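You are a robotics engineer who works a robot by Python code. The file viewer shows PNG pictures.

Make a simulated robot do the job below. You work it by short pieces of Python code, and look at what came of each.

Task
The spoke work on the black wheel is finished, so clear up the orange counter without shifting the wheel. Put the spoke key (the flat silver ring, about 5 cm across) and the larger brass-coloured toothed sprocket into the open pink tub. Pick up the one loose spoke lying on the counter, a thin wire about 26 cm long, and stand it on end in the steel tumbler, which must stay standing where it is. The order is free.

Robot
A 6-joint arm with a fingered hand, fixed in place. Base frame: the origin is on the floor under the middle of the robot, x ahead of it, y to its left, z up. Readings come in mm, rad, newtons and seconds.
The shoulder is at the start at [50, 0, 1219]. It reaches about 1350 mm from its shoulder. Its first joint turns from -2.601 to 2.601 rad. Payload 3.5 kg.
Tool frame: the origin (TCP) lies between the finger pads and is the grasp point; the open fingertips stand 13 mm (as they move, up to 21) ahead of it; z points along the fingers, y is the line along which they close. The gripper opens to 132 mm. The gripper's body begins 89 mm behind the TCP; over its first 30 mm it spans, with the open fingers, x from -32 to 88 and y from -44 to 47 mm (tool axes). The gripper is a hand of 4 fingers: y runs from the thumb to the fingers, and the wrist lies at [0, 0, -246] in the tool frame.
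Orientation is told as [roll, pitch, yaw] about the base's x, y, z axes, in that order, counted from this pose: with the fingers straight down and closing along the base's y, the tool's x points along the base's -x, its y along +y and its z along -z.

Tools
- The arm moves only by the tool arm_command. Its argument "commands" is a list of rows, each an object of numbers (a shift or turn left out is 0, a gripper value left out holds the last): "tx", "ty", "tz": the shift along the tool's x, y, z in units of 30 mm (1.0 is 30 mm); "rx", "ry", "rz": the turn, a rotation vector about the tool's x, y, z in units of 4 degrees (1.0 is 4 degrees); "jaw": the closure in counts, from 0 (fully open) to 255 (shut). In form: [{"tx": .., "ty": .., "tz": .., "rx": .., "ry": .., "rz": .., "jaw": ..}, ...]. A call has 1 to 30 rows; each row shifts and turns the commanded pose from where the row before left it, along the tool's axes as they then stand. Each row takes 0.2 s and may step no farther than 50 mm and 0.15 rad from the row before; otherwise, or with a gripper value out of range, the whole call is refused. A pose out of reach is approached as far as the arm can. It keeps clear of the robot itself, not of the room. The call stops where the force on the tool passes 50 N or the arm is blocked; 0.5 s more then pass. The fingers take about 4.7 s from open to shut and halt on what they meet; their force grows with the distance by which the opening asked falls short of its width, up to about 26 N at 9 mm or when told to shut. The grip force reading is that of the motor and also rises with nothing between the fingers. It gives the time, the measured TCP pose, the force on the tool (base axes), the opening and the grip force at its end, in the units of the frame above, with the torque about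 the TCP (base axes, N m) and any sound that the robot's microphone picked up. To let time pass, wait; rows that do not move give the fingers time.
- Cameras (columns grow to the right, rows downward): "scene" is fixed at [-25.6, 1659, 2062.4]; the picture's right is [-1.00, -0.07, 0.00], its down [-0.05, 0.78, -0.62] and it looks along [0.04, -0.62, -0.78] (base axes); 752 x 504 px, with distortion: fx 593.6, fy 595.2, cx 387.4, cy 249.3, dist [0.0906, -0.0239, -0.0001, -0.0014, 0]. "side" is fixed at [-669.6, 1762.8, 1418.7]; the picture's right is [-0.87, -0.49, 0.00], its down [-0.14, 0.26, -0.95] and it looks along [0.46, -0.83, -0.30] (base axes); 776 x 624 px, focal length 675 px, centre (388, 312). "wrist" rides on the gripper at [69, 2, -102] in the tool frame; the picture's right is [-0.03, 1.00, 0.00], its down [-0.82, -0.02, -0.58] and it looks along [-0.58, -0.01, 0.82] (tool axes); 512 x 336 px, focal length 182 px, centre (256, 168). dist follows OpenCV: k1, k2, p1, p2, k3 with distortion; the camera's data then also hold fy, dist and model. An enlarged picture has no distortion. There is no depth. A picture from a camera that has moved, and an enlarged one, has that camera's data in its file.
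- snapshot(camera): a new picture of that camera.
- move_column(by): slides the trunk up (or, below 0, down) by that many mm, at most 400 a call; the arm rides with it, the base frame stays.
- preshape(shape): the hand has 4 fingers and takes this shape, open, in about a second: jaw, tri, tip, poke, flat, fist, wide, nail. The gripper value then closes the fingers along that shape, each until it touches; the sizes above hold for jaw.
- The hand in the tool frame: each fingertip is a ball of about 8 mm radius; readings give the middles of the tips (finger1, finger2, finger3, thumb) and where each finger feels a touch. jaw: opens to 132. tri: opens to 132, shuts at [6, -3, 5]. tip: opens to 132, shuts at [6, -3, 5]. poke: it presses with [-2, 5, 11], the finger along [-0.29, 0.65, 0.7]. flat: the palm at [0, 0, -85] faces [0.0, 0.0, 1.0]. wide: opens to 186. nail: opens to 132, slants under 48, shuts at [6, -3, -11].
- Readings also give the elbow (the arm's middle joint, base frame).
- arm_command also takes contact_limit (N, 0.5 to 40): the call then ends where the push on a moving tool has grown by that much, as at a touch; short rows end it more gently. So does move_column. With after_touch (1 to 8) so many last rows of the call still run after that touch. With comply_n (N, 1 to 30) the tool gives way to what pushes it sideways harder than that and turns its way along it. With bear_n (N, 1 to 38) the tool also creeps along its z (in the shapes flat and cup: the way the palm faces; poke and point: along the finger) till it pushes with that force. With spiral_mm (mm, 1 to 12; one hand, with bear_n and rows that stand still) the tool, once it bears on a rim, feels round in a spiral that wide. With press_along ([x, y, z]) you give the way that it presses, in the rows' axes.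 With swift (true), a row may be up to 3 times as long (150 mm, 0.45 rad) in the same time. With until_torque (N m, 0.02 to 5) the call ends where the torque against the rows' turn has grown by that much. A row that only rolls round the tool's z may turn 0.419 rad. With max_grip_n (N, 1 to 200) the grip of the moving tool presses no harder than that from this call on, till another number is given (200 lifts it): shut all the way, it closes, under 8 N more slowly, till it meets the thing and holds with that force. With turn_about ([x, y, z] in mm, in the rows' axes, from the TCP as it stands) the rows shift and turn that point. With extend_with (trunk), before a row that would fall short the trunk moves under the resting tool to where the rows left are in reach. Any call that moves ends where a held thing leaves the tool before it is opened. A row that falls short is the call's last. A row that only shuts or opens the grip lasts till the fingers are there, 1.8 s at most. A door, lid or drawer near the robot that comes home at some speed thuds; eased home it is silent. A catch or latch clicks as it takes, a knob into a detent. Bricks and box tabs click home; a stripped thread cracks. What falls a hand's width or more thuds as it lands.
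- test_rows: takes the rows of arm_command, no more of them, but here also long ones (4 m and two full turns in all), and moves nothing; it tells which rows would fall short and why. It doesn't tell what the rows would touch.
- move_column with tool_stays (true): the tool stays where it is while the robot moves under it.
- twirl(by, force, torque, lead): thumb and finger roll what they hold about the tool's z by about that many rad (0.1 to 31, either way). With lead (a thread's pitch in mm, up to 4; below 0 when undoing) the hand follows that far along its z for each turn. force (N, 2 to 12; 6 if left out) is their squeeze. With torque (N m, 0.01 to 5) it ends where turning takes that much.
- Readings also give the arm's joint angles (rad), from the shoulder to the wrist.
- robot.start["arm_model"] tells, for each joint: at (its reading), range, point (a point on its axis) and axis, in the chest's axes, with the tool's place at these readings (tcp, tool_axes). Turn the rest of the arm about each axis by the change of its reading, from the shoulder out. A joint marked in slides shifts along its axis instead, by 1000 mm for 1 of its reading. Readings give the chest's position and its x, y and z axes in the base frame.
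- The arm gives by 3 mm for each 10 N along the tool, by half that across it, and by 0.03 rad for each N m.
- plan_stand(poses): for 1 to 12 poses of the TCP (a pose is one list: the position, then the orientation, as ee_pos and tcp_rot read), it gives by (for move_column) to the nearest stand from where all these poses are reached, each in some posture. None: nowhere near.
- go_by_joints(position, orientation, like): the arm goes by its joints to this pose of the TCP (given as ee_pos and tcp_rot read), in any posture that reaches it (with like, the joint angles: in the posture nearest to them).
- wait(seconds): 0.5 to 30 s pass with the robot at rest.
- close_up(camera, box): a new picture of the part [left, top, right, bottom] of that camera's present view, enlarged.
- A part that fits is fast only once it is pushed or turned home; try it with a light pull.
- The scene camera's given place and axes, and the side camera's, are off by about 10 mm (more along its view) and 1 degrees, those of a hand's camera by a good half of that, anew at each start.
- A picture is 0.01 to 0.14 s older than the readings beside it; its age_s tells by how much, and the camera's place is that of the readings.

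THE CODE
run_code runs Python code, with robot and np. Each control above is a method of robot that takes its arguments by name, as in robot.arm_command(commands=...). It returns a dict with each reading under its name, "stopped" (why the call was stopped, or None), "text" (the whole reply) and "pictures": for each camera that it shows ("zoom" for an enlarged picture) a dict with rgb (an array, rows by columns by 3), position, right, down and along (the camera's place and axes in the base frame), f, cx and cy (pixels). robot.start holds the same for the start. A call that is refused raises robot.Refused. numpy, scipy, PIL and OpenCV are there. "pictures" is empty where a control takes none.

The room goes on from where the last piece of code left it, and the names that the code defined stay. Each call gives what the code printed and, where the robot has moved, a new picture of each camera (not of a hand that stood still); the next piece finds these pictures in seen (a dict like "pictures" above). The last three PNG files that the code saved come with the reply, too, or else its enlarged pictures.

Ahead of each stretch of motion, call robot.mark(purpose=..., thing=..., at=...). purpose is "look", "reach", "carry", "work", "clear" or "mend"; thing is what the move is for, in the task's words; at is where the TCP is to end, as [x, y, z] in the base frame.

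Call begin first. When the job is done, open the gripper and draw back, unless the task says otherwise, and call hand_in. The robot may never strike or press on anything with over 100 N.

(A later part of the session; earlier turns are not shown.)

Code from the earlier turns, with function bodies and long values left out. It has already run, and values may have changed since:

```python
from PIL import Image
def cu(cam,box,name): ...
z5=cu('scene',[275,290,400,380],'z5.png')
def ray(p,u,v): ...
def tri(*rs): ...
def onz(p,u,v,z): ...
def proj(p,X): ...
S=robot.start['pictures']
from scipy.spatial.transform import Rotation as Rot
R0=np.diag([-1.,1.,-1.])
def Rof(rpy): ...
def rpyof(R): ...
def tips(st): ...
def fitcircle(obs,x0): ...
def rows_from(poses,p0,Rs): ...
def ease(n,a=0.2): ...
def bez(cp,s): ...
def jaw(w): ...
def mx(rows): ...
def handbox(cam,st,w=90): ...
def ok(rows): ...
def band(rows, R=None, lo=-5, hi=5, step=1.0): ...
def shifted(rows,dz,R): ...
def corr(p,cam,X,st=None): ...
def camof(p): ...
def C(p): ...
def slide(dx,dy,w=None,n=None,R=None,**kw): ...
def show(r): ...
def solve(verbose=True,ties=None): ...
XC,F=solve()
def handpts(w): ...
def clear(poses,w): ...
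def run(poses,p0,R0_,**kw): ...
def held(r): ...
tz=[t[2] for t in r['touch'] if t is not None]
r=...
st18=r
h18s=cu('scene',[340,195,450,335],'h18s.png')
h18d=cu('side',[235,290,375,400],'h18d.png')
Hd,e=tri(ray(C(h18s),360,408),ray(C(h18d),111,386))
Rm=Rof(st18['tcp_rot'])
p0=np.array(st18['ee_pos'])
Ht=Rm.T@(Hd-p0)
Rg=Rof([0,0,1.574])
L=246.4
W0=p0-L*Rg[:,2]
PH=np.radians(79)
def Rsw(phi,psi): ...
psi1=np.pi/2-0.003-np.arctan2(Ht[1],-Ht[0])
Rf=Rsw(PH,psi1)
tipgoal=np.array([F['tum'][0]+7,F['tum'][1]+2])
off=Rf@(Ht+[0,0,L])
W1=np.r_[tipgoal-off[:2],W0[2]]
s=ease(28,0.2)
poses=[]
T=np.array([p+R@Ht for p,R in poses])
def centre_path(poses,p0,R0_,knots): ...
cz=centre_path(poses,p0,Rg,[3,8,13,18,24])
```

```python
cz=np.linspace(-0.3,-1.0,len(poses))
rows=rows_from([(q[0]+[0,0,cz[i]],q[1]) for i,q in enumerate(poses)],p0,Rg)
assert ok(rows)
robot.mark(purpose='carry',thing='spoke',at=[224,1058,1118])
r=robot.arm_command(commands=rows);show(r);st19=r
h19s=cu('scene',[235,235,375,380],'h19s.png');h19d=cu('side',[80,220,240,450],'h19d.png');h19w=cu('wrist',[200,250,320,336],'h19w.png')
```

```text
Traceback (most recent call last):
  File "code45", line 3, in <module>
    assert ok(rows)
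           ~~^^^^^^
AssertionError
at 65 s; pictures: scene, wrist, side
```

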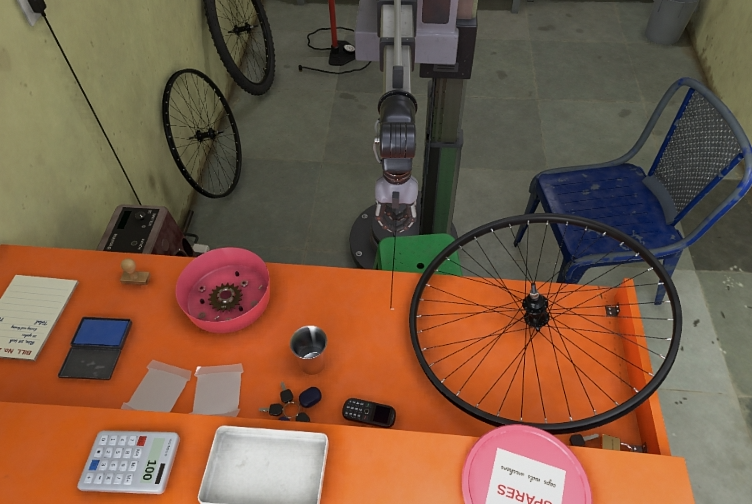

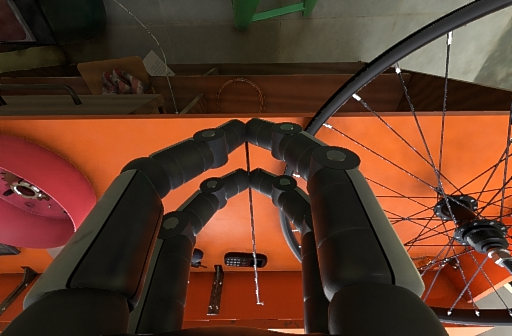

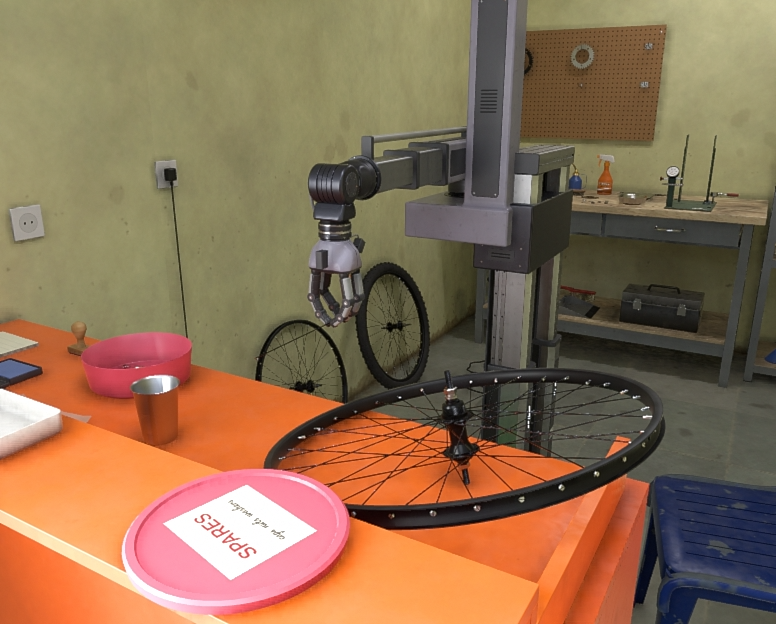

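```python
print(robot.test_rows(commands=rows)['text'])
def ik(P,R):
    Wp=P-L*R[:,2];h=np.arctan2(Wp[1],Wp[0]-50)
    A=Rot.from_euler('z',-h).as_matrix()@R@R0.T
    a,b,c=Rot.from_matrix(A).as_euler('XYZ')
    return np.round([-h,np.hypot(Wp[1],Wp[0]-50),a,-np.pi/2-b,-np.pi/2-c],3).tolist()
print(ik(p0,Rg))
for q in poses[20:]: print(ik(*q))
```

```text
would fall short: row 26 (row 26: joint 6 at its end (1 is at the shoulder); short by 8.0 mm and 0.07 rad; another posture of the arm reaches the last pose; with extend_with the robot looks for a place from which the rows are in reach)
fingertips at the last pose, as now bent (base frame): [[231.0, 1052.0, 1251.0], [223.0, 1052.0, 1216.0], [223.0, 1064.0, 1216.0], [231.0, 1064.0, 1251.0]]
[-1.629, 763.58, -0.0, -1.571, -1.516]
[-1.634, 998.603, -1.283, -1.632, -2.684]
[-1.634, 1010.988, -1.313, -1.632, -2.77]
[-1.635, 1023.368, -1.339, -1.633, -2.857]
[-1.635, 1035.168, -1.358, -1.633, -2.941]
[-1.635, 1045.466, -1.37, -1.634, -3.016]
[-1.635, 1053.457, -1.376, -1.634, -3.074]
[-1.635, 1058.516, -1.378, -1.634, -3.112]
[-1.635, 1060.247, -1.378, -1.634, -3.124]
at 65 s; pictures: scene, wrist, side
```

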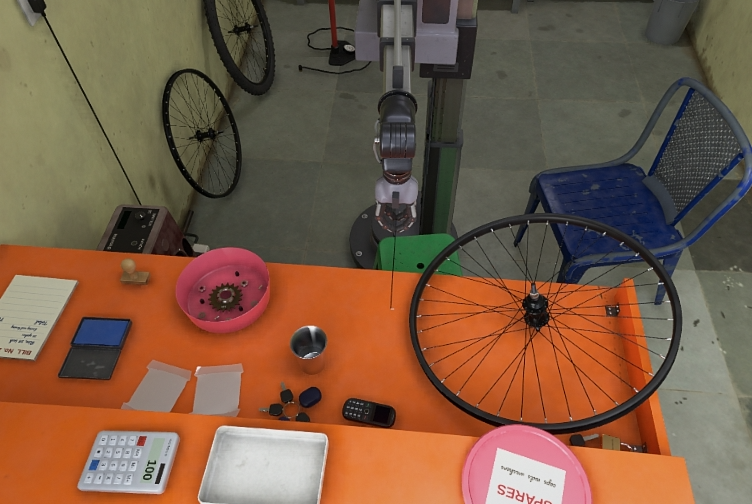

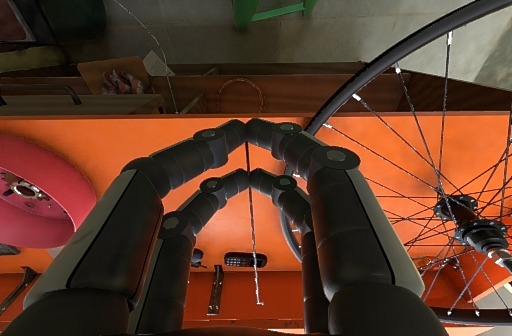

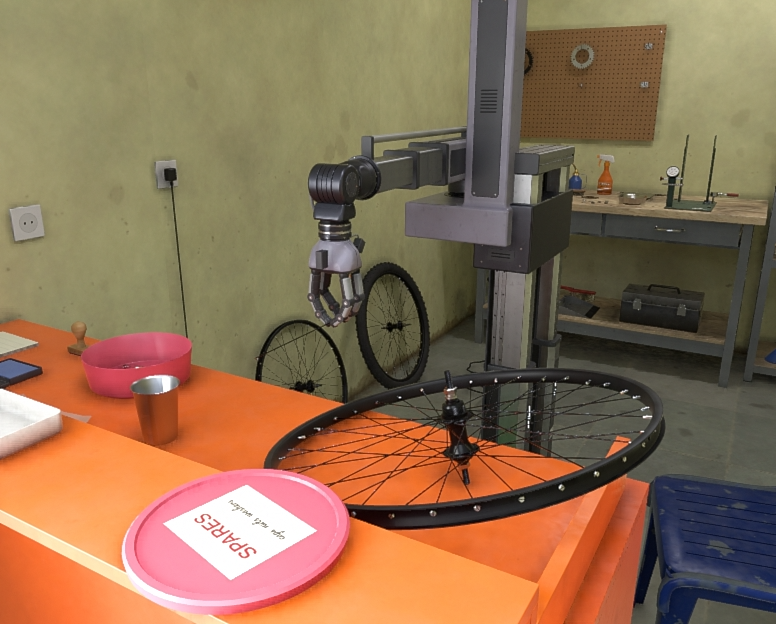

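```python
def Rsw(phi,psi,d): return Rot.from_euler('z',d).as_matrix()@Rot.from_euler('y',phi).as_matrix()@Rot.from_euler('z',-psi).as_matrix()@Rg
psi1=np.pi/2+0.003+np.arctan2(Ht[1],-Ht[0]);DL=np.radians(-22)
Rf=Rsw(PH,psi1,DL);u=Rf[:2,2]/np.linalg.norm(Rf[:2,2])
tipgoal=F['tum'][:2]+7*u
off=Rf@(Ht+[0,0,L]);W1=np.r_[tipgoal-off[:2],W0[2]];print('wrist',W0,W1,'tip',W1+off,'tcp',W1+L*Rf[:,2],u.tolist())
s=ease(28,0.2);poses=[]
for a in s:
    R=Rsw(PH*(1-(1-a)**1.5),psi1*a**1.4,DL*a);Wp=W0+(W1-W0)*np.array([1-(1-a)**1.3,a,a])
    poses.append((Wp+L*R[:,2],R))
T=np.array([p+R@Ht for p,R in poses]);print(np.c_[T,[q[0] for q in poses]][::3],T[:,2].min())
print(mx(rows_from(poses,p0,Rg)))
for q in poses[::3]: print(ik(*q))
cz=centre_path(poses,p0,Rg,[3,9,16,24]);print(cz)
```

```text
wrist [   5.8  762.3 1283. ] [ 346.9  985.  1283. ] tip [ 164.7 1058.6 1001.2] tcp [ 122.6 1075.6 1236. ] [-0.9271838545667874, 0.374606593415912]
[[   4.2 1002.7 1036.4    5.4  763.6 1036.6]
 [  18.3 1020.9 1038.3    0.9  782.5 1040.2]
 [  52.8 1048.5 1040.8   -2.2  816.3 1056.7]
 [  92.8 1071.2 1037.8    1.9  854.9 1083.6]
 [ 129.6 1086.2 1028.6   14.3  896.1 1116.5]
 [ 157.  1092.6 1015.9   34.4  938.5 1151.6]
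 [ 172.1 1090.7 1004.4   60.5  980.9 1185.1]
 [ 175.2 1081.4  998.4   89.4 1022.4 1213.7]
 [ 169.5 1066.9  999.7  114.7 1059.9 1232.3]
 [ 164.7 1058.6 1001.2  122.6 1075.6 1236. ]] 998.1469798680877
(np.float64(20.030224945800523), np.float64(0.10166028053702714))
[-1.625, 764.733, 0.012, -1.57, -1.516]
[-1.58, 781.156, 0.171, -1.564, -1.483]
[-1.515, 809.813, 0.406, -1.561, -1.377]
[-1.457, 841.877, 0.628, -1.562, -1.224]
[-1.407, 876.112, 0.829, -1.562, -1.036]
[-1.364, 911.744, 1.008, -1.557, -0.822]
[-1.328, 948.004, 1.162, -1.544, -0.587]
[-1.299, 984.028, 1.285, -1.524, -0.336]
[-1.281, 1016.129, 1.363, -1.497, -0.089]
[-1.278, 1028.739, 1.378, -1.481, 0.022]
3 [-3.  -2.  -1.5 -1.  -0.5  0.   0.5  1.   1.5  2.   2.5]
9 [-2.5 -2.  -1.5 -1.  -0.5 -0.   0.5  1.   1.5  2.   2.5  3. ]
16 [-3.8 -3.3 -2.8 -2.3 -1.8 -1.3 -0.8 -0.3  0.2  0.7  1.2  1.7  2.2]
24 [-4.8 -4.3 -3.8 -3.3 -2.8 -2.3 -1.8 -1.3 -0.8 -0.3  0.2  0.7  1.2  1.7
  2.2]
[-0.  -0.  -0.  -0.  -0.   0.   0.1  0.1  0.2  0.2  0.1 -0.1 -0.2 -0.4
 -0.5 -0.7 -0.8 -0.9 -0.9 -1.  -1.  -1.1 -1.2 -1.2 -1.3 -1.3 -1.3 -1.3]
at 65 s; pictures: scene, wrist, side
```

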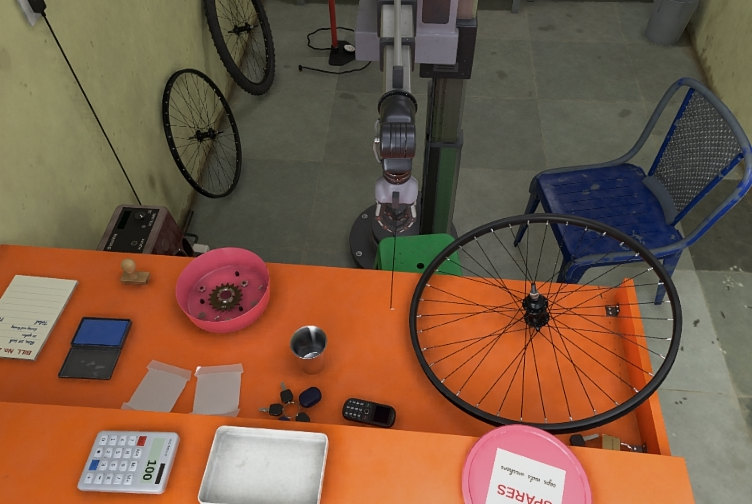

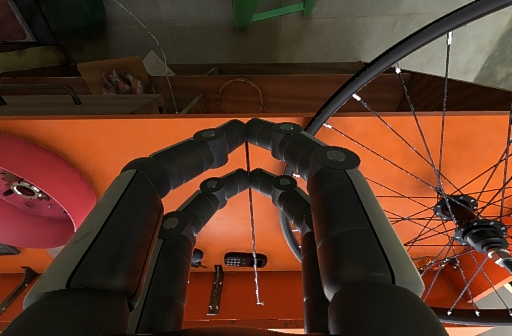

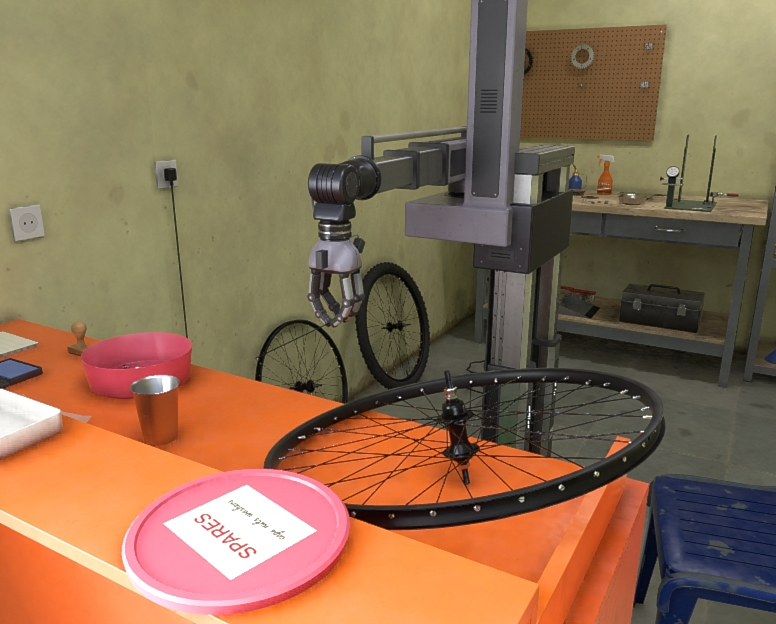

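```python
cz=np.linspace(-0.2,-1.2,len(poses))
rows=rows_from([(q[0]+[0,0,cz[i]],q[1]) for i,q in enumerate(poses)],p0,Rg)
assert ok(rows)
robot.mark(purpose='carry',thing='spoke',at=[123,1076,1118])
r=robot.arm_command(commands=rows);show(r);st19=r
h19s=cu('scene',[245,245,375,380],'h19s.png');h19d=cu('side',[70,220,230,450],'h19d.png');h19w=cu('wrist',[200,250,320,336],'h19w.png')
```

```text
t: 71.1
ee_pos: [122.2, 1075.7, 1233.0]
tcp_rot: [-0.013, 1.377, -0.398]
force: [-0.2, -0.5, -0.6]
ft_torque: [-0.01, 0.01, 0.01]
grip_width: 0.0
gripper_force: 14.8
shape: jaw
fingertips: [[16.8, 6.2, 5.5], [-17.8, 6.7, 3.9], [-17.7, -4.4, 4.1], [18.1, -6.2, 5.1]]
touch: [[18.6, 0.0, 5.1], [-18.1, 2.2, 4.4], [-18.2, 0.0, 4.8], [18.3, -0.7, 5.3]]
joint angles: [-1.279, 0.0, 0.262, 0.286, 1.377, -1.482, 0.021]
trunk travel left (down, up): [-947.0, 23.0]
chest position: [0.3, -0.8, 1282.0]
stopped None
h19s.png (503, 752, 3) {'position': array([ -25.6, 1659. , 2062.4]), 'right': array([-1. , -0.1,  0. ]), 'down': array([-0.1,  0.8, -0.6]), 'along': array([ 0. , -0.6, -0.8]), 'f': 2228.2, 'cx': 664.6, 'cy': 16.1, 'age_s': 0.106}
h19d.png (624, 776, 3) {'position': array([-669.6, 1762.8, 1418.7]), 'right': array([-0.9, -0.5,  0. ]), 'down': array([-0.1,  0.3, -1. ]), 'along': array([ 0.5, -0.8, -0.3]), 'f': 1830.4, 'cx': 1033.7, 'cy': 249.6, 'age_s': 0.092}
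h19w.png (336, 512, 3) {'position': array([ 202.9, 1045.4, 1320.8]), 'right': array([ 0.4,  0.9, -0. ]), 'down': array([ 0.7, -0.3, -0.7]), 'along': array([-0.6,  0.2, -0.7]), 'f': 712.5, 'cx': 240.4, 'cy': -320.4, 'age_s': 0.041}
at 71 s; pictures: scene, wrist, side, h19s.png, h19d.png, h19w.png
```

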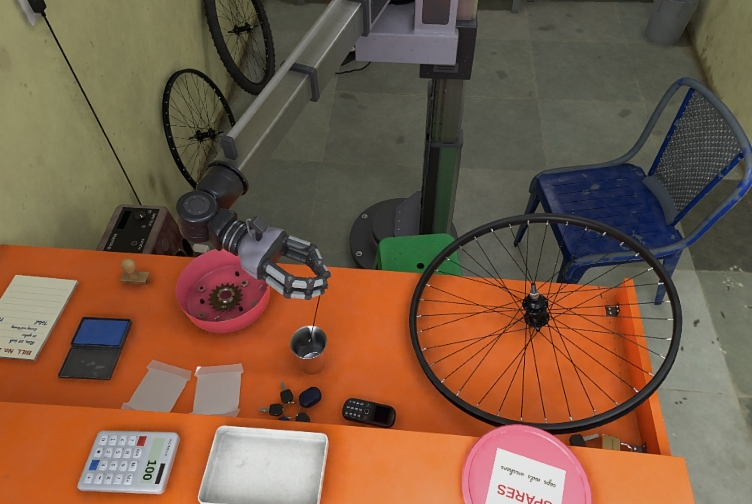

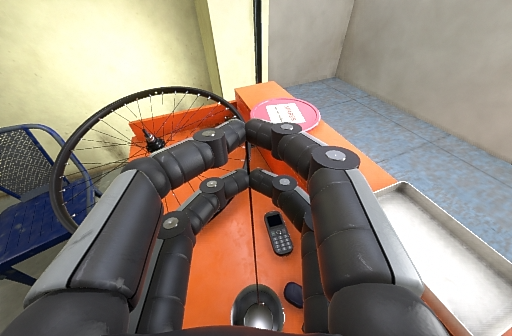

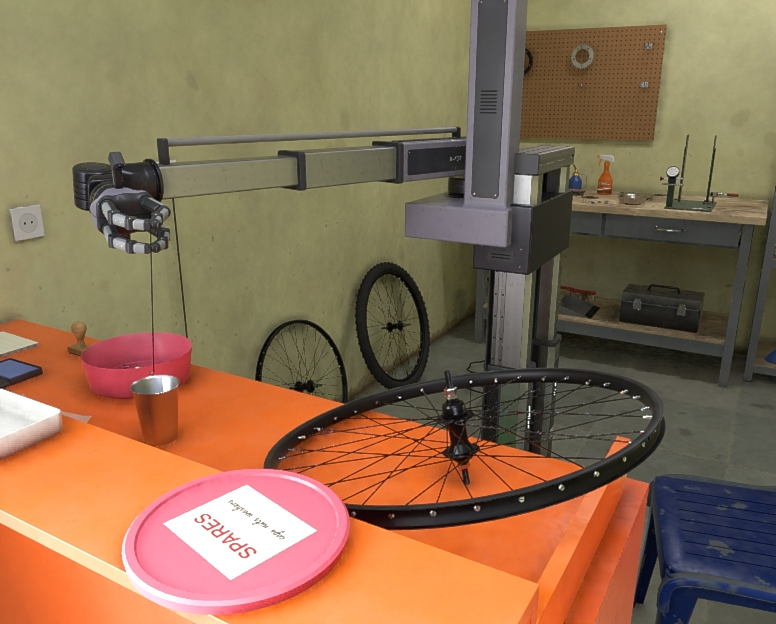

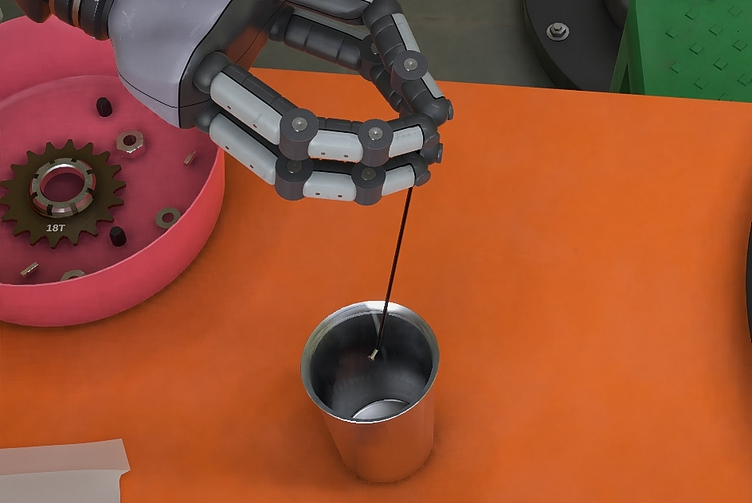

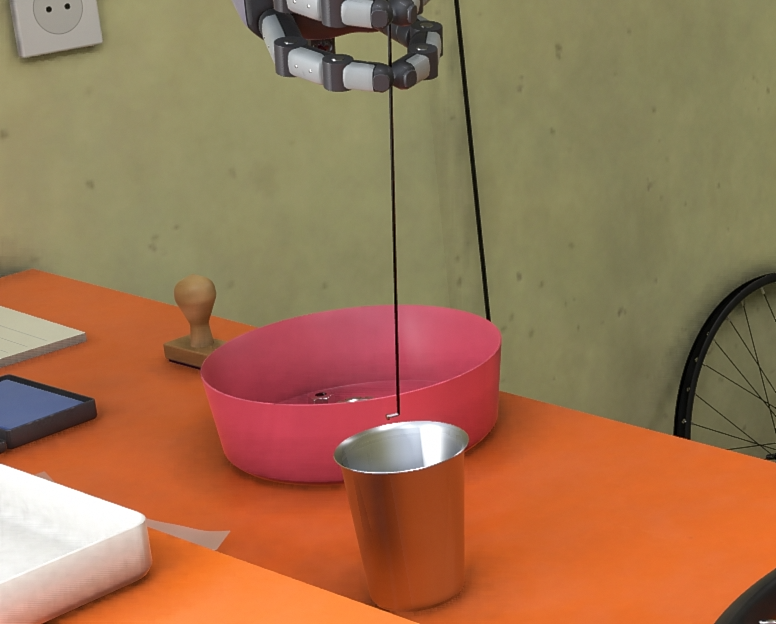

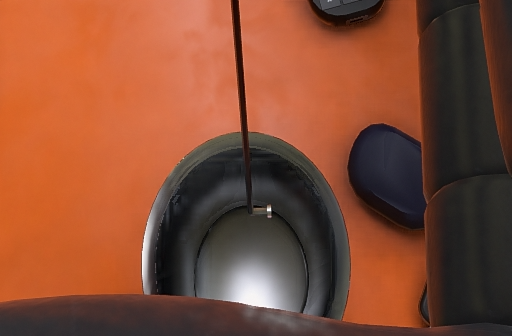

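```python
Hd,e=tri(ray(C(h19s),377,350),ray(C(h19d),398,415));print(Hd,e,F['tum'])
grip=np.array(st19['ee_pos'])+Rof(st19['tcp_rot'])@[0,0.7,4.8]
d=(grip-Hd)/np.linalg.norm(grip-Hd);print('lean deg',np.degrees(np.arccos(d[2])),np.linalg.norm(grip-Hd))
at_rim=Hd[:2]+d[:2]/d[2]*(977.6-881)
print('foot off centre',Hd[:2]-F['tum'][:2],'shaft at rim off centre',np.linalg.norm(at_rim-F['tum'][:2]))
# tumbler floor: far edge of the floor in the scene picture, and its width in the wrist picture
for z in [880,883,886,890]:
    print(z,[round(float(np.linalg.norm(onz(C(z5),*uv,z)[:2]-F['tum'][:2])),1) for uv in [(187,374),(210,355),(240,348),(272,353)]],np.linalg.norm(onz(C(h19w),196,275,z)-onz(C(h19w),307,282,z))/2)
```

```text
[ 164.2 1062.7 1001.9] [np.float64(0.07012483462566332), np.float64(0.07012483462557746)] [ 171.2 1056.   977.6   38.9]
lean deg 11.92362748851758 235.27795723693248
foot off centre [-7.   6.7] shaft at rim off centre 29.465611985185124
880 [28.1, 29.0, 28.7, 28.5] 25.99098633760866
883 [26.8, 27.4, 27.0, 27.2] 25.811550544847783
886 [25.5, 25.8, 25.4, 25.9] 25.632114752086913
890 [23.8, 23.6, 23.2, 24.2] 25.392867028405714
at 71 s; pictures: none, as the robot has not moved
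```

```python
robot.mark(purpose='carry',thing='spoke',at=[122,1076,1116])
r=robot.move_column(by=-103);show(r)
r=robot.move_column(by=-18,contact_limit=1.5);show(r);st20=r
h20s=cu('scene',[265,285,365,385],'h20s.png');h20d=cu('side',[90,280,230,450],'h20d.png');h20w=cu('wrist',[200,250,320,336],'h20w.png')
```

```text
t: 72.6
ee_pos: [122.1, 1077.3, 1129.5]
tcp_rot: [-0.013, 1.377, -0.395]
force: [1.0, 0.3, -0.6]
ft_torque: [-0.02, 0.02, -0.02]
grip_width: 0.0
gripper_force: 14.5
shape: jaw
fingertips: [[16.8, 6.2, 5.5], [-17.8, 6.7, 3.9], [-17.7, -4.4, 4.1], [18.1, -6.2, 5.1]]
touch: [[17.4, 1.0, 5.1], [-17.6, 2.4, 4.7], [-18.0, 0.9, 5.1], [17.5, -0.8, 5.2]]
joint angles: [-1.279, 0.0, 0.262, 0.286, 1.377, -1.48, 0.019]
trunk travel left (down, up): [-844.0, 126.0]
chest position: [-0.0, 0.9, 1178.0]
stopped None
t: 74.3
ee_pos: [121.3, 1075.9, 1117.1]
tcp_rot: [-0.008, 1.378, -0.392]
force: [-1.0, -0.1, 0.8]
ft_torque: [0.02, 0.01, 0.01]
grip_width: 0.0
gripper_force: 15.1
shape: jaw
fingertips: [[16.8, 6.2, 5.5], [-17.8, 6.7, 3.9], [-18.2, -4.8, 4.2], [18.1, -6.2, 5.1]]
touch: [[17.7, 1.2, 5.4], [-17.6, 2.2, 4.0], [-18.1, -0.1, 4.5], [18.2, -1.2, 5.3]]
joint angles: [-1.279, 0.0, 0.264, 0.286, 1.377, -1.48, 0.019]
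trunk travel left (down, up): [-829.0, 141.0]
chest position: [0.2, -0.3, 1164.7]
stopped: the force on the tool changed by as much as was asked; the commanded pose is now the measured one
stopped the force on the tool changed by as much as was asked; the commanded pose is now the measured one
h20s.png (503, 752, 3) {'position': array([ -25.6, 1659. , 2062.4]), 'right': array([-1. , -0.1,  0. ]), 'down': array([-0.1,  0.8, -0.6]), 'along': array([ 0. , -0.6, -0.8]), 'f': 3010.9, 'cx': 741.4, 'cy': -179.8, 'age_s': 0.073}
h20d.png (624, 776, 3) {'position': array([-669.6, 1762.8, 1418.7]), 'right': array([-0.9, -0.5,  0. ]), 'down': array([-0.1,  0.3, -1. ]), 'along': array([ 0.5, -0.8, -0.3]), 'f': 2476.5, 'cx': 1224.9, 'cy': 117.5, 'age_s': 0.06}
h20w.png (336, 512, 3) {'position': array([ 202.3, 1045.1, 1203.6]), 'right': array([ 0.4,  0.9, -0. ]), 'down': array([ 0.7, -0.3, -0.7]), 'along': array([-0.6,  0.2, -0.7]), 'f': 712.5, 'cx': 240.4, 'cy': -320.4, 'age_s': 0.042}
at 74 s; pictures: scene, wrist, side, h20s.png, h20d.png, h20w.png
```

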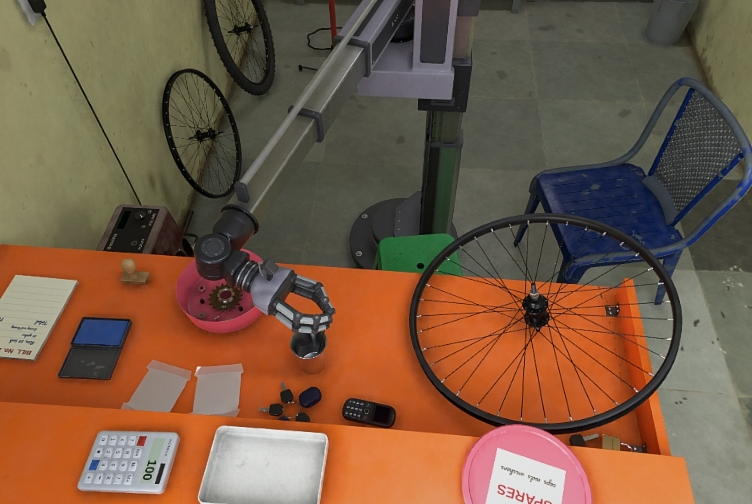

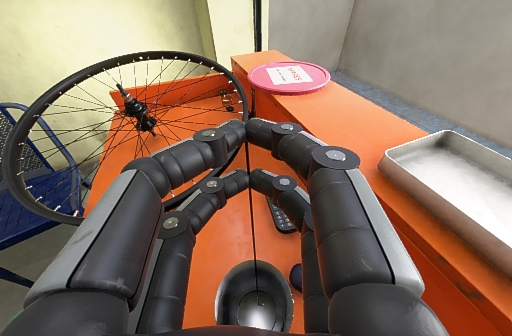

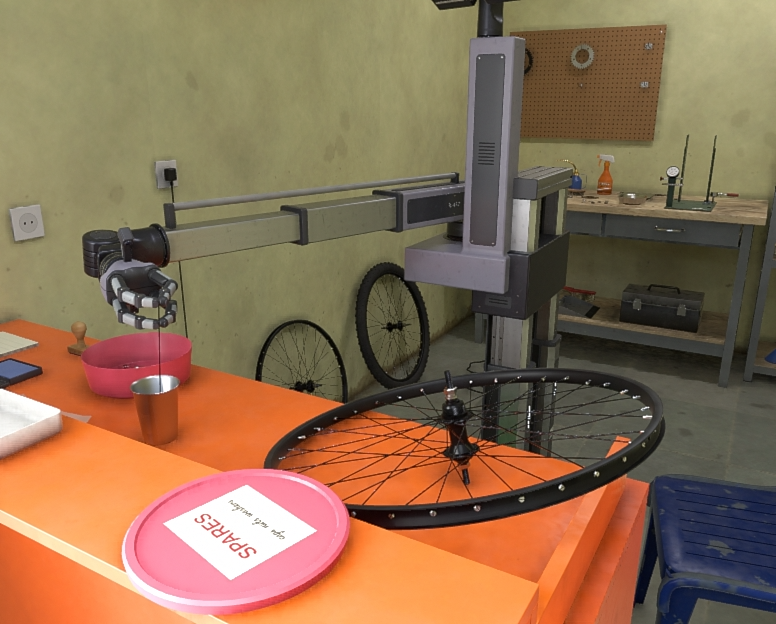

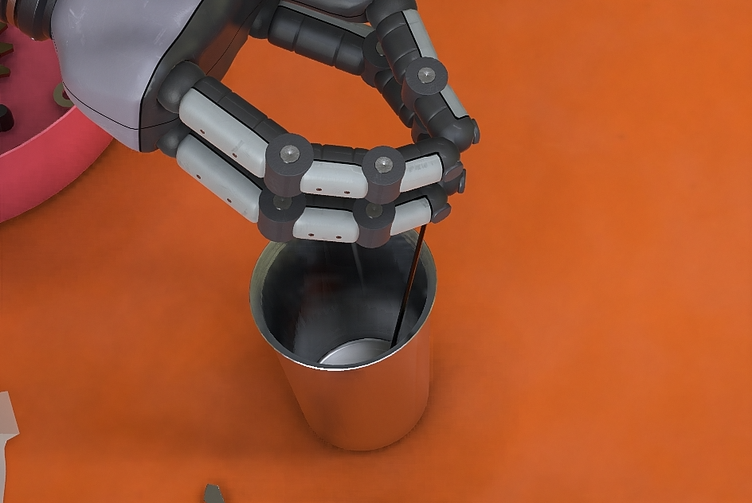

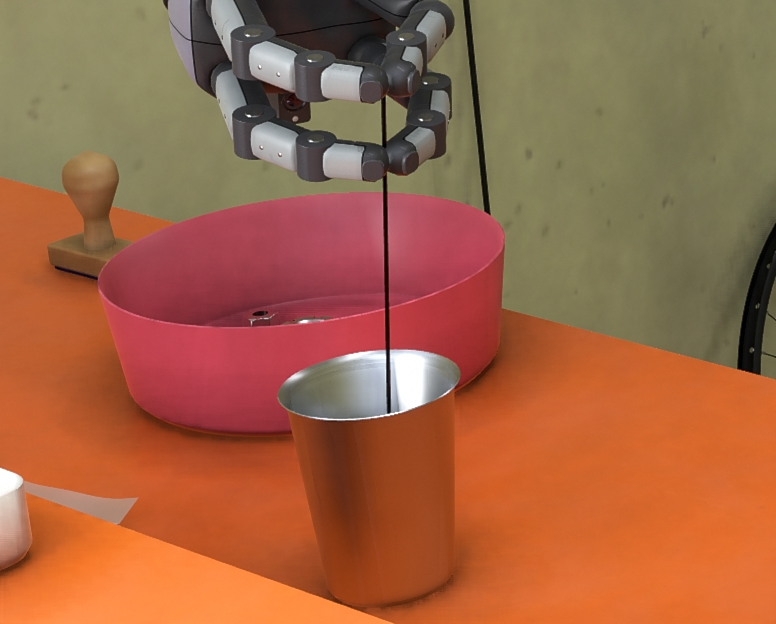

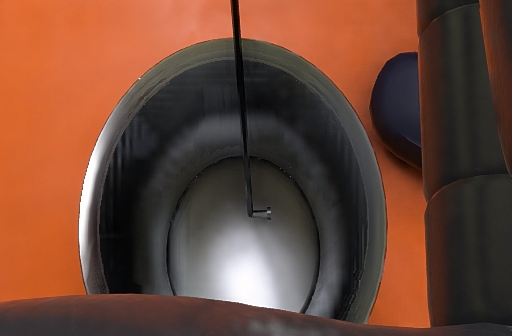

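```python
robot.mark(purpose='clear',thing='spoke',at=[121,1076,1117])
r=robot.arm_command(commands=[{'jaw':jaw(40)}]);show(r);st21=r
h21s=cu('scene',[265,285,385,395],'h21s.png');h21d=cu('side',[90,280,230,450],'h21d.png');h21w=cu('wrist',[200,250,320,336],'h21w.png')
```

```text
t: 75.9
ee_pos: [121.4, 1076.0, 1116.8]
tcp_rot: [-0.009, 1.376, -0.395]
force: [0.7, 0.1, -0.6]
mean force: [-0.16, -0.22, 0.41]
ft_torque: [0.01, -0.02, 0.0]
grip_width: 38.9
gripper_force: 0.1
shape: jaw
fingertips: [[18.3, 28.6, 6.0], [-17.7, 28.6, 5.7], [-17.8, -28.1, 4.5], [19.0, -28.5, 5.1]]
joint angles: [-1.279, 0.0, 0.264, 0.286, 1.377, -1.48, 0.019]
trunk travel left (down, up): [-829.0, 141.0]
chest position: [0.2, -0.1, 1164.7]
stopped None
h21s.png (503, 752, 3) {'position': array([ -25.6, 1659. , 2062.4]), 'right': array([-1. , -0.1,  0. ]), 'down': array([-0.1,  0.8, -0.6]), 'along': array([ 0. , -0.6, -0.8]), 'f': 2738.0, 'cx': 662.2, 'cy': -163.5, 'age_s': 0.075}
h21d.png (624, 776, 3) {'position': array([-669.6, 1762.8, 1418.7]), 'right': array([-0.9, -0.5,  0. ]), 'down': array([-0.1,  0.3, -1. ]), 'along': array([ 0.5, -0.8, -0.3]), 'f': 2476.5, 'cx': 1224.9, 'cy': 117.5, 'age_s': 0.062}
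h21w.png (336, 512, 3) {'position': array([ 202.4, 1045.3, 1203.3]), 'right': array([ 0.4,  0.9, -0. ]), 'down': array([ 0.7, -0.3, -0.7]), 'along': array([-0.6,  0.2, -0.7]), 'f': 712.5, 'cx': 240.4, 'cy': -320.4, 'age_s': 0.044}
at 76 s; pictures: scene, wrist, side, h21s.png, h21d.png, h21w.png
```

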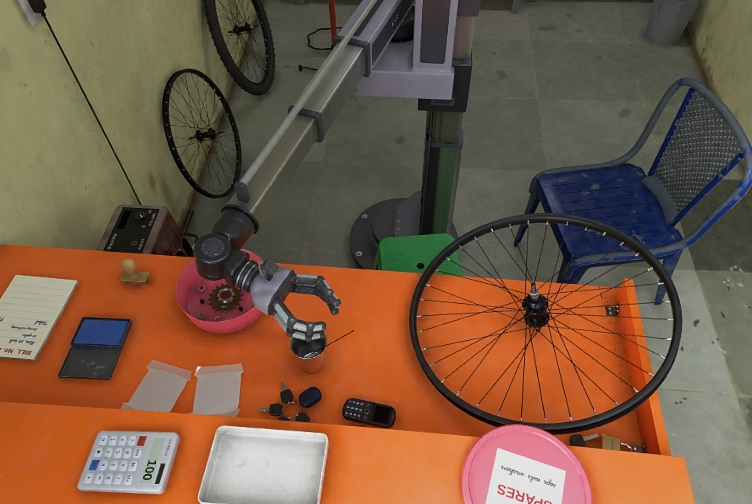

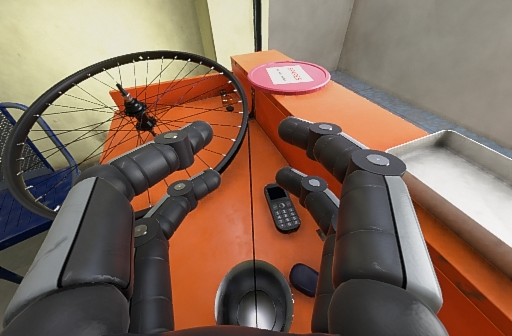

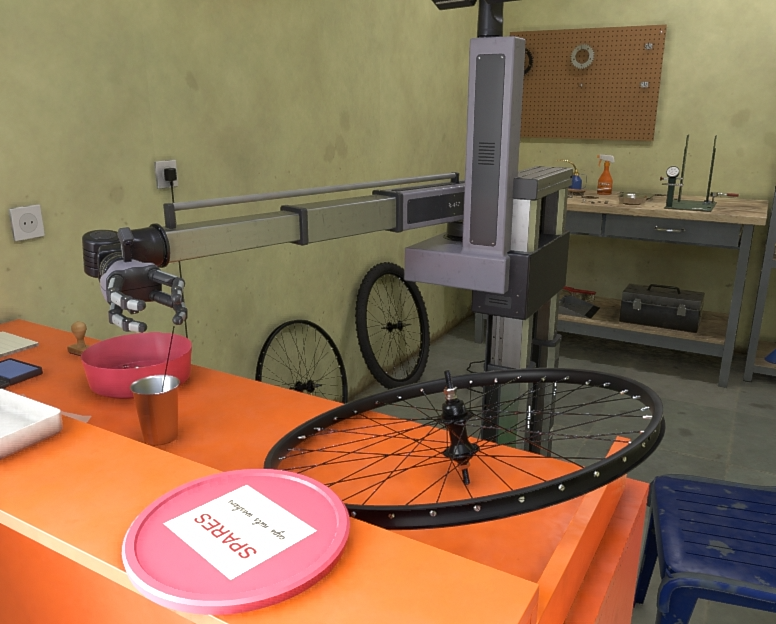

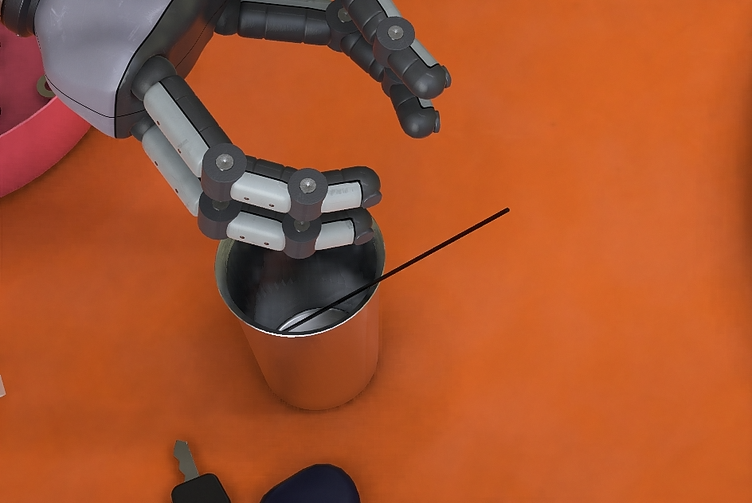

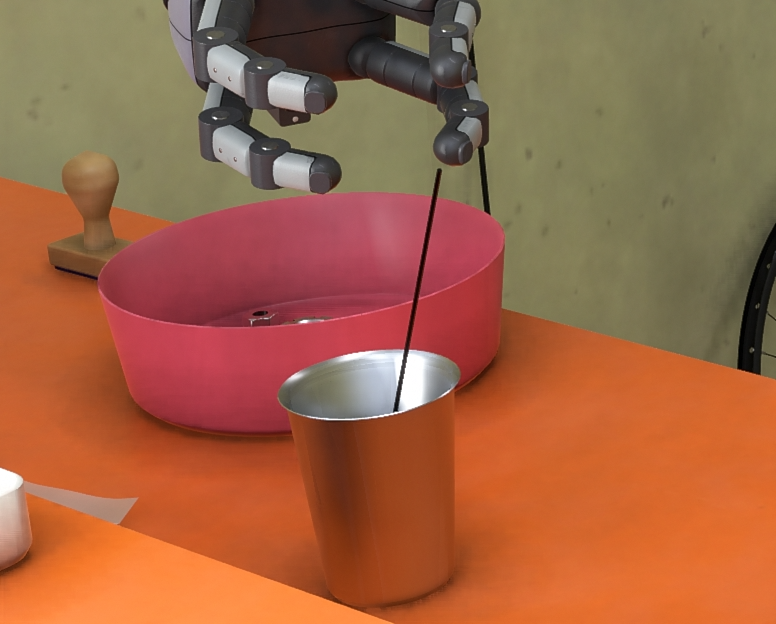

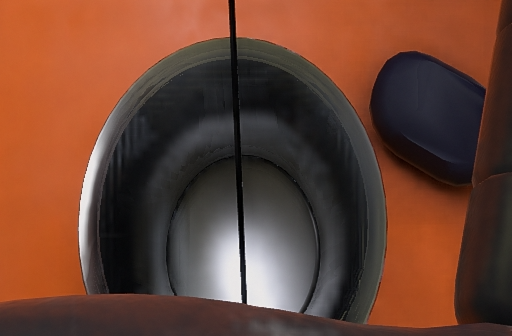

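```python
def spoke_pose(ps,a1,a2,pd,b1,b2):
    top,e=tri(ray(C(ps),*a1),ray(C(pd),*b1))
    n1_=np.cross(ray(C(ps),*a1)[1],ray(C(ps),*a2)[1]);n2_=np.cross(ray(C(pd),*b1)[1],ray(C(pd),*b2)[1])
    d=np.cross(n1_,n2_);d/=np.linalg.norm(d)*np.sign(d[2])
    foot=top-260.5*d
    print('top',top,'lean',np.degrees(np.arccos(d[2])),'foot',foot,'foot off centre',np.linalg.norm(foot[:2]-F['tum'][:2]))
spoke_pose(h21s,(508,210),(283,332),h21d,(439,170),(395,411))
Rh=Rof(st21['tcp_rot']);p0=np.array(st21['ee_pos'])
s=ease(17,0.3)
P=bez([p0,p0+[70,-35,0],p0+[120,-200,0]],s)
poses=[(P[i],Rh,jaw(40+92*min(1,(i+1)/16))) for i in range(len(s))]
cz=centre_path(poses,p0,Rh,[2,9,16]);print(cz)
```

```text
top [  66.6 1100.7 1108.7] lean 31.83751237431127 foot [ 193.3 1047.6  887.4] foot off centre 23.663105118362953
2 [-4.  -3.5 -3.  -2.5 -2.  -1.5 -1.  -0.5  0.   0.5  1.   1.5  2.   2.5
  3.   3.5]
9 [-4.2 -3.8 -3.2 -2.8 -2.2 -1.8 -1.2 -0.8 -0.2  0.2  0.8  1.2  1.8  2.2
  2.8  3.2]
16 [-4.  -3.5 -3.  -2.5 -2.  -1.5 -1.  -0.5  0.   0.5  1.   1.5  2.   2.5
  3.   3.5]
[-0.2 -0.2 -0.2 -0.3 -0.3 -0.4 -0.4 -0.4 -0.5 -0.5 -0.5 -0.4 -0.4 -0.4
 -0.3 -0.3 -0.2]
at 76 s; pictures: scene, wrist, side
```

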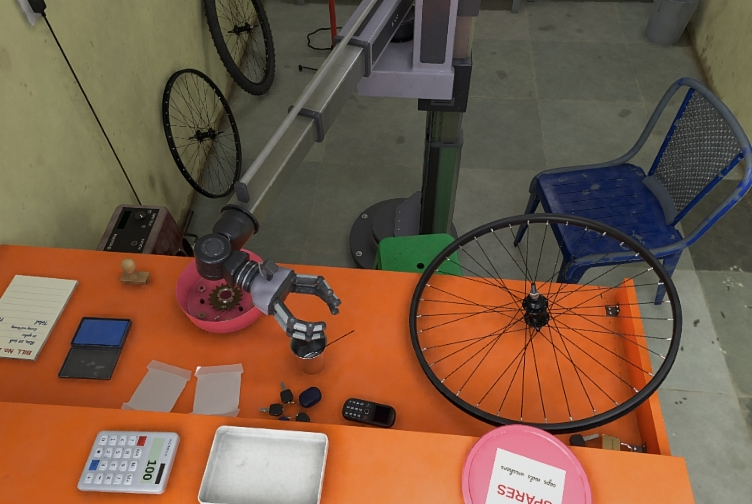

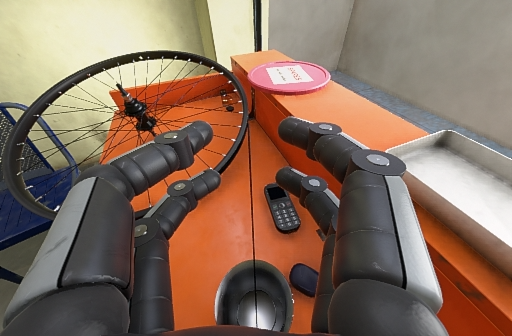

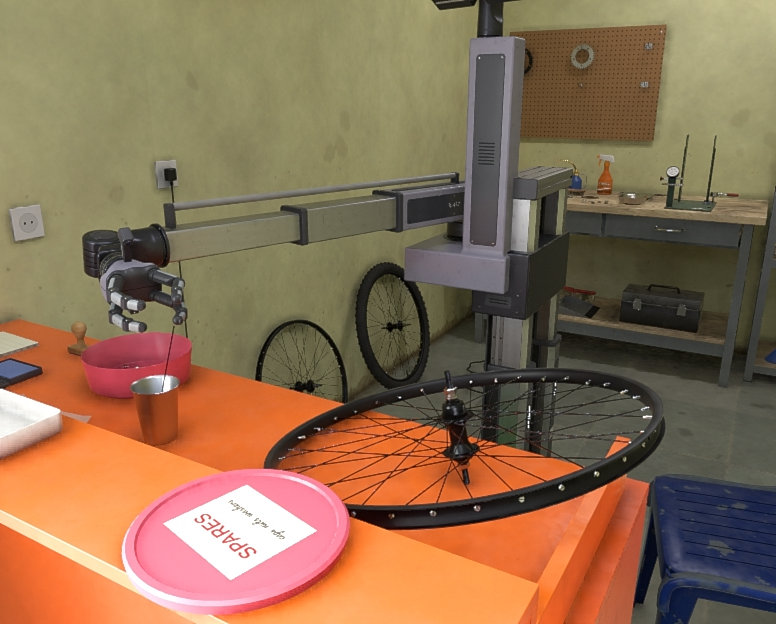

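```python
rows=rows_from([(q[0]+[0,0,cz[i]],q[1],q[2]) for i,q in enumerate(poses)],p0,Rh)
assert ok(rows)
robot.mark(purpose='clear',thing='spoke',at=[float(v) for v in P[-1]])
r=robot.arm_command(commands=rows);show(r)
r=robot.wait(seconds=2)
e1=cu('scene',[160,230,420,400],'e1.png');e2=cu('side',[90,280,230,450],'e2.png')
a=robot.snapshot(camera='scene')['pictures']['scene']['rgb'].astype(float);b=S['scene']['rgb'].astype(float)
Image.fromarray(np.clip(np.abs(a-b*a.mean()/b.mean())*3,0,255).astype('uint8')).save('diff.png')
```

```text
t: 79.7
ee_pos: [242.7, 877.0, 1116.9]
tcp_rot: [-0.007, 1.378, -0.395]
force: [-0.6, -0.1, -0.3]
ft_torque: [0.01, -0.02, 0.06]
grip_width: 131.5
gripper_force: 0.0
shape: jaw
fingertips: [[18.2, 73.1, 4.7], [-17.7, 74.2, 4.8], [-18.0, -73.4, 5.1], [18.1, -74.6, 5.5]]
joint angles: [-1.084, 0.0, 0.194, 0.216, 1.377, -1.672, -0.017]
trunk travel left (down, up): [-829.0, 141.0]
chest position: [0.2, -0.1, 1164.7]
stopped None
e1.png (503, 752, 3) {'position': array([ -25.6, 1659. , 2062.4]), 'right': array([-1. , -0.1,  0. ]), 'down': array([-0.1,  0.8, -0.6]), 'along': array([ 0. , -0.6, -0.8]), 'f': 1738.0, 'cx': 656.4, 'cy': 61.0, 'age_s': 0.053}
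e2.png (624, 776, 3) {'position': array([-669.6, 1762.8, 1418.7]), 'right': array([-0.9, -0.5,  0. ]), 'down': array([-0.1,  0.3, -1. ]), 'along': array([ 0.5, -0.8, -0.3]), 'f': 2476.5, 'cx': 1224.9, 'cy': 117.5, 'age_s': 0.106}
at 82 s; pictures: scene, wrist, side, e1.png, e2.png, diff.png
```

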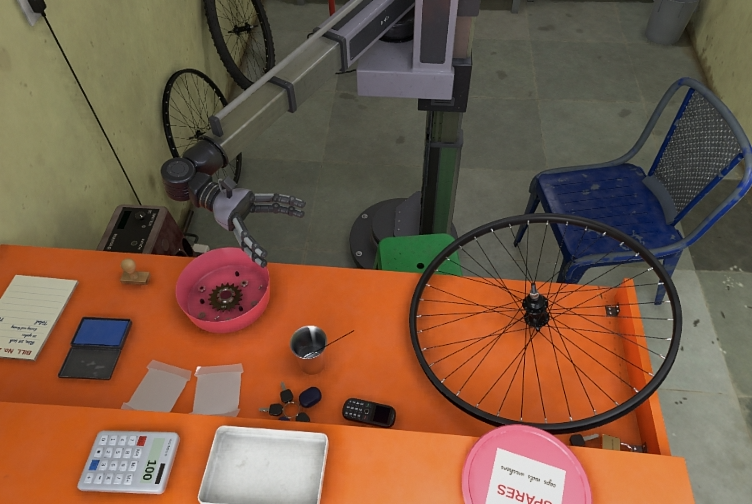

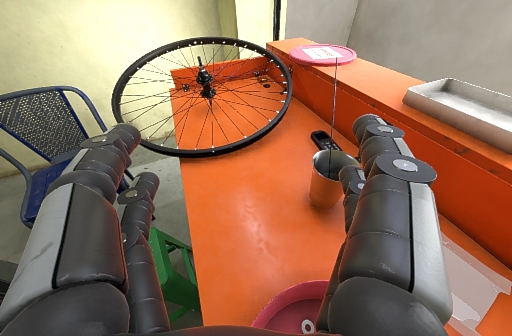

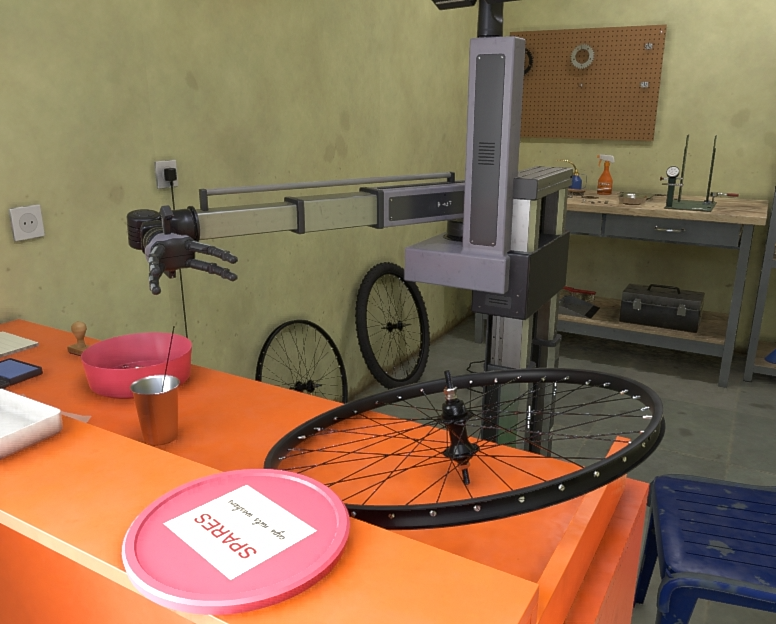

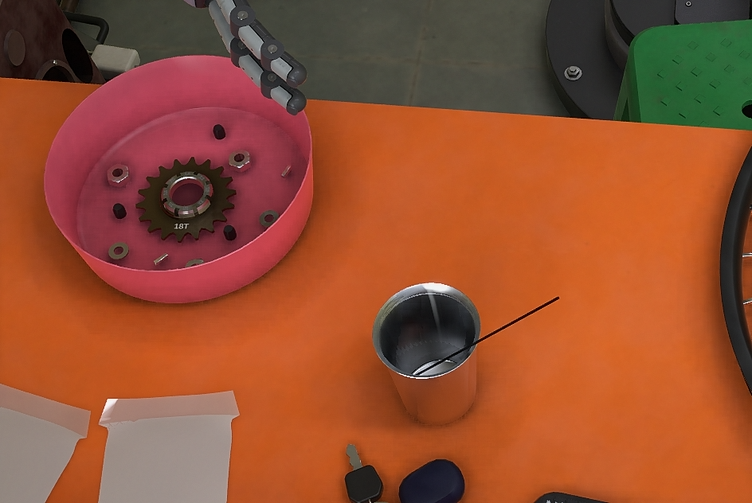

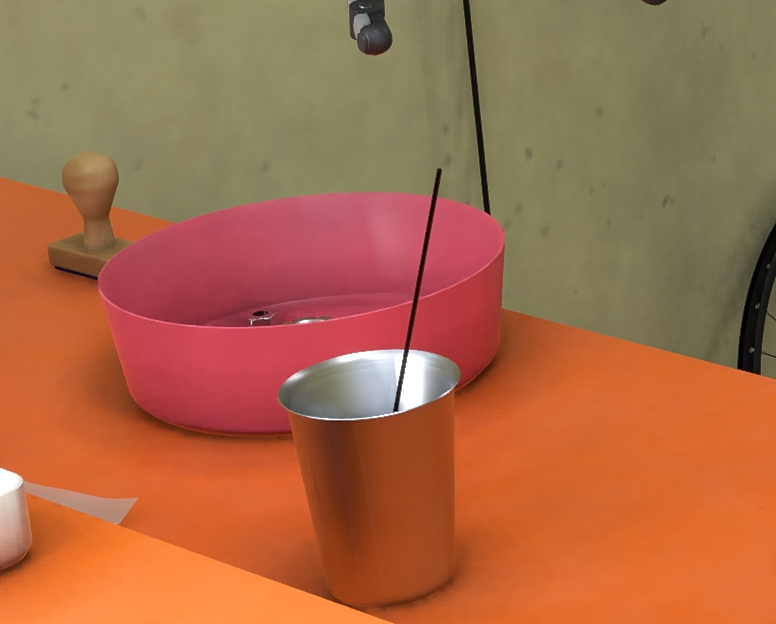

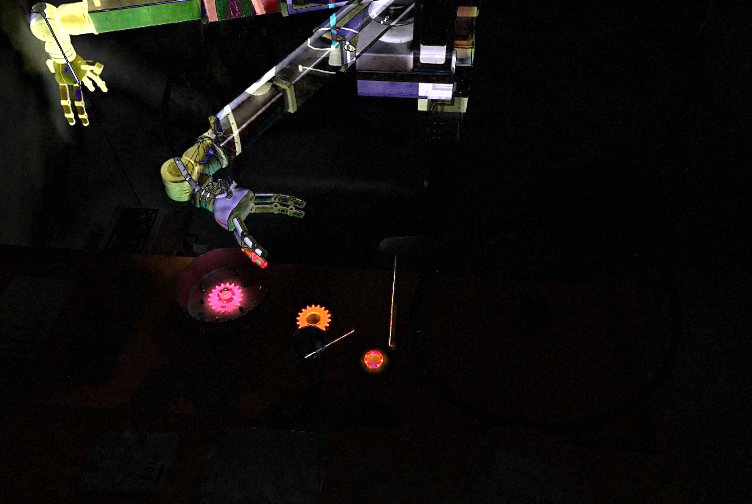

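Request:
hand_in()

```text
Handed in.
```

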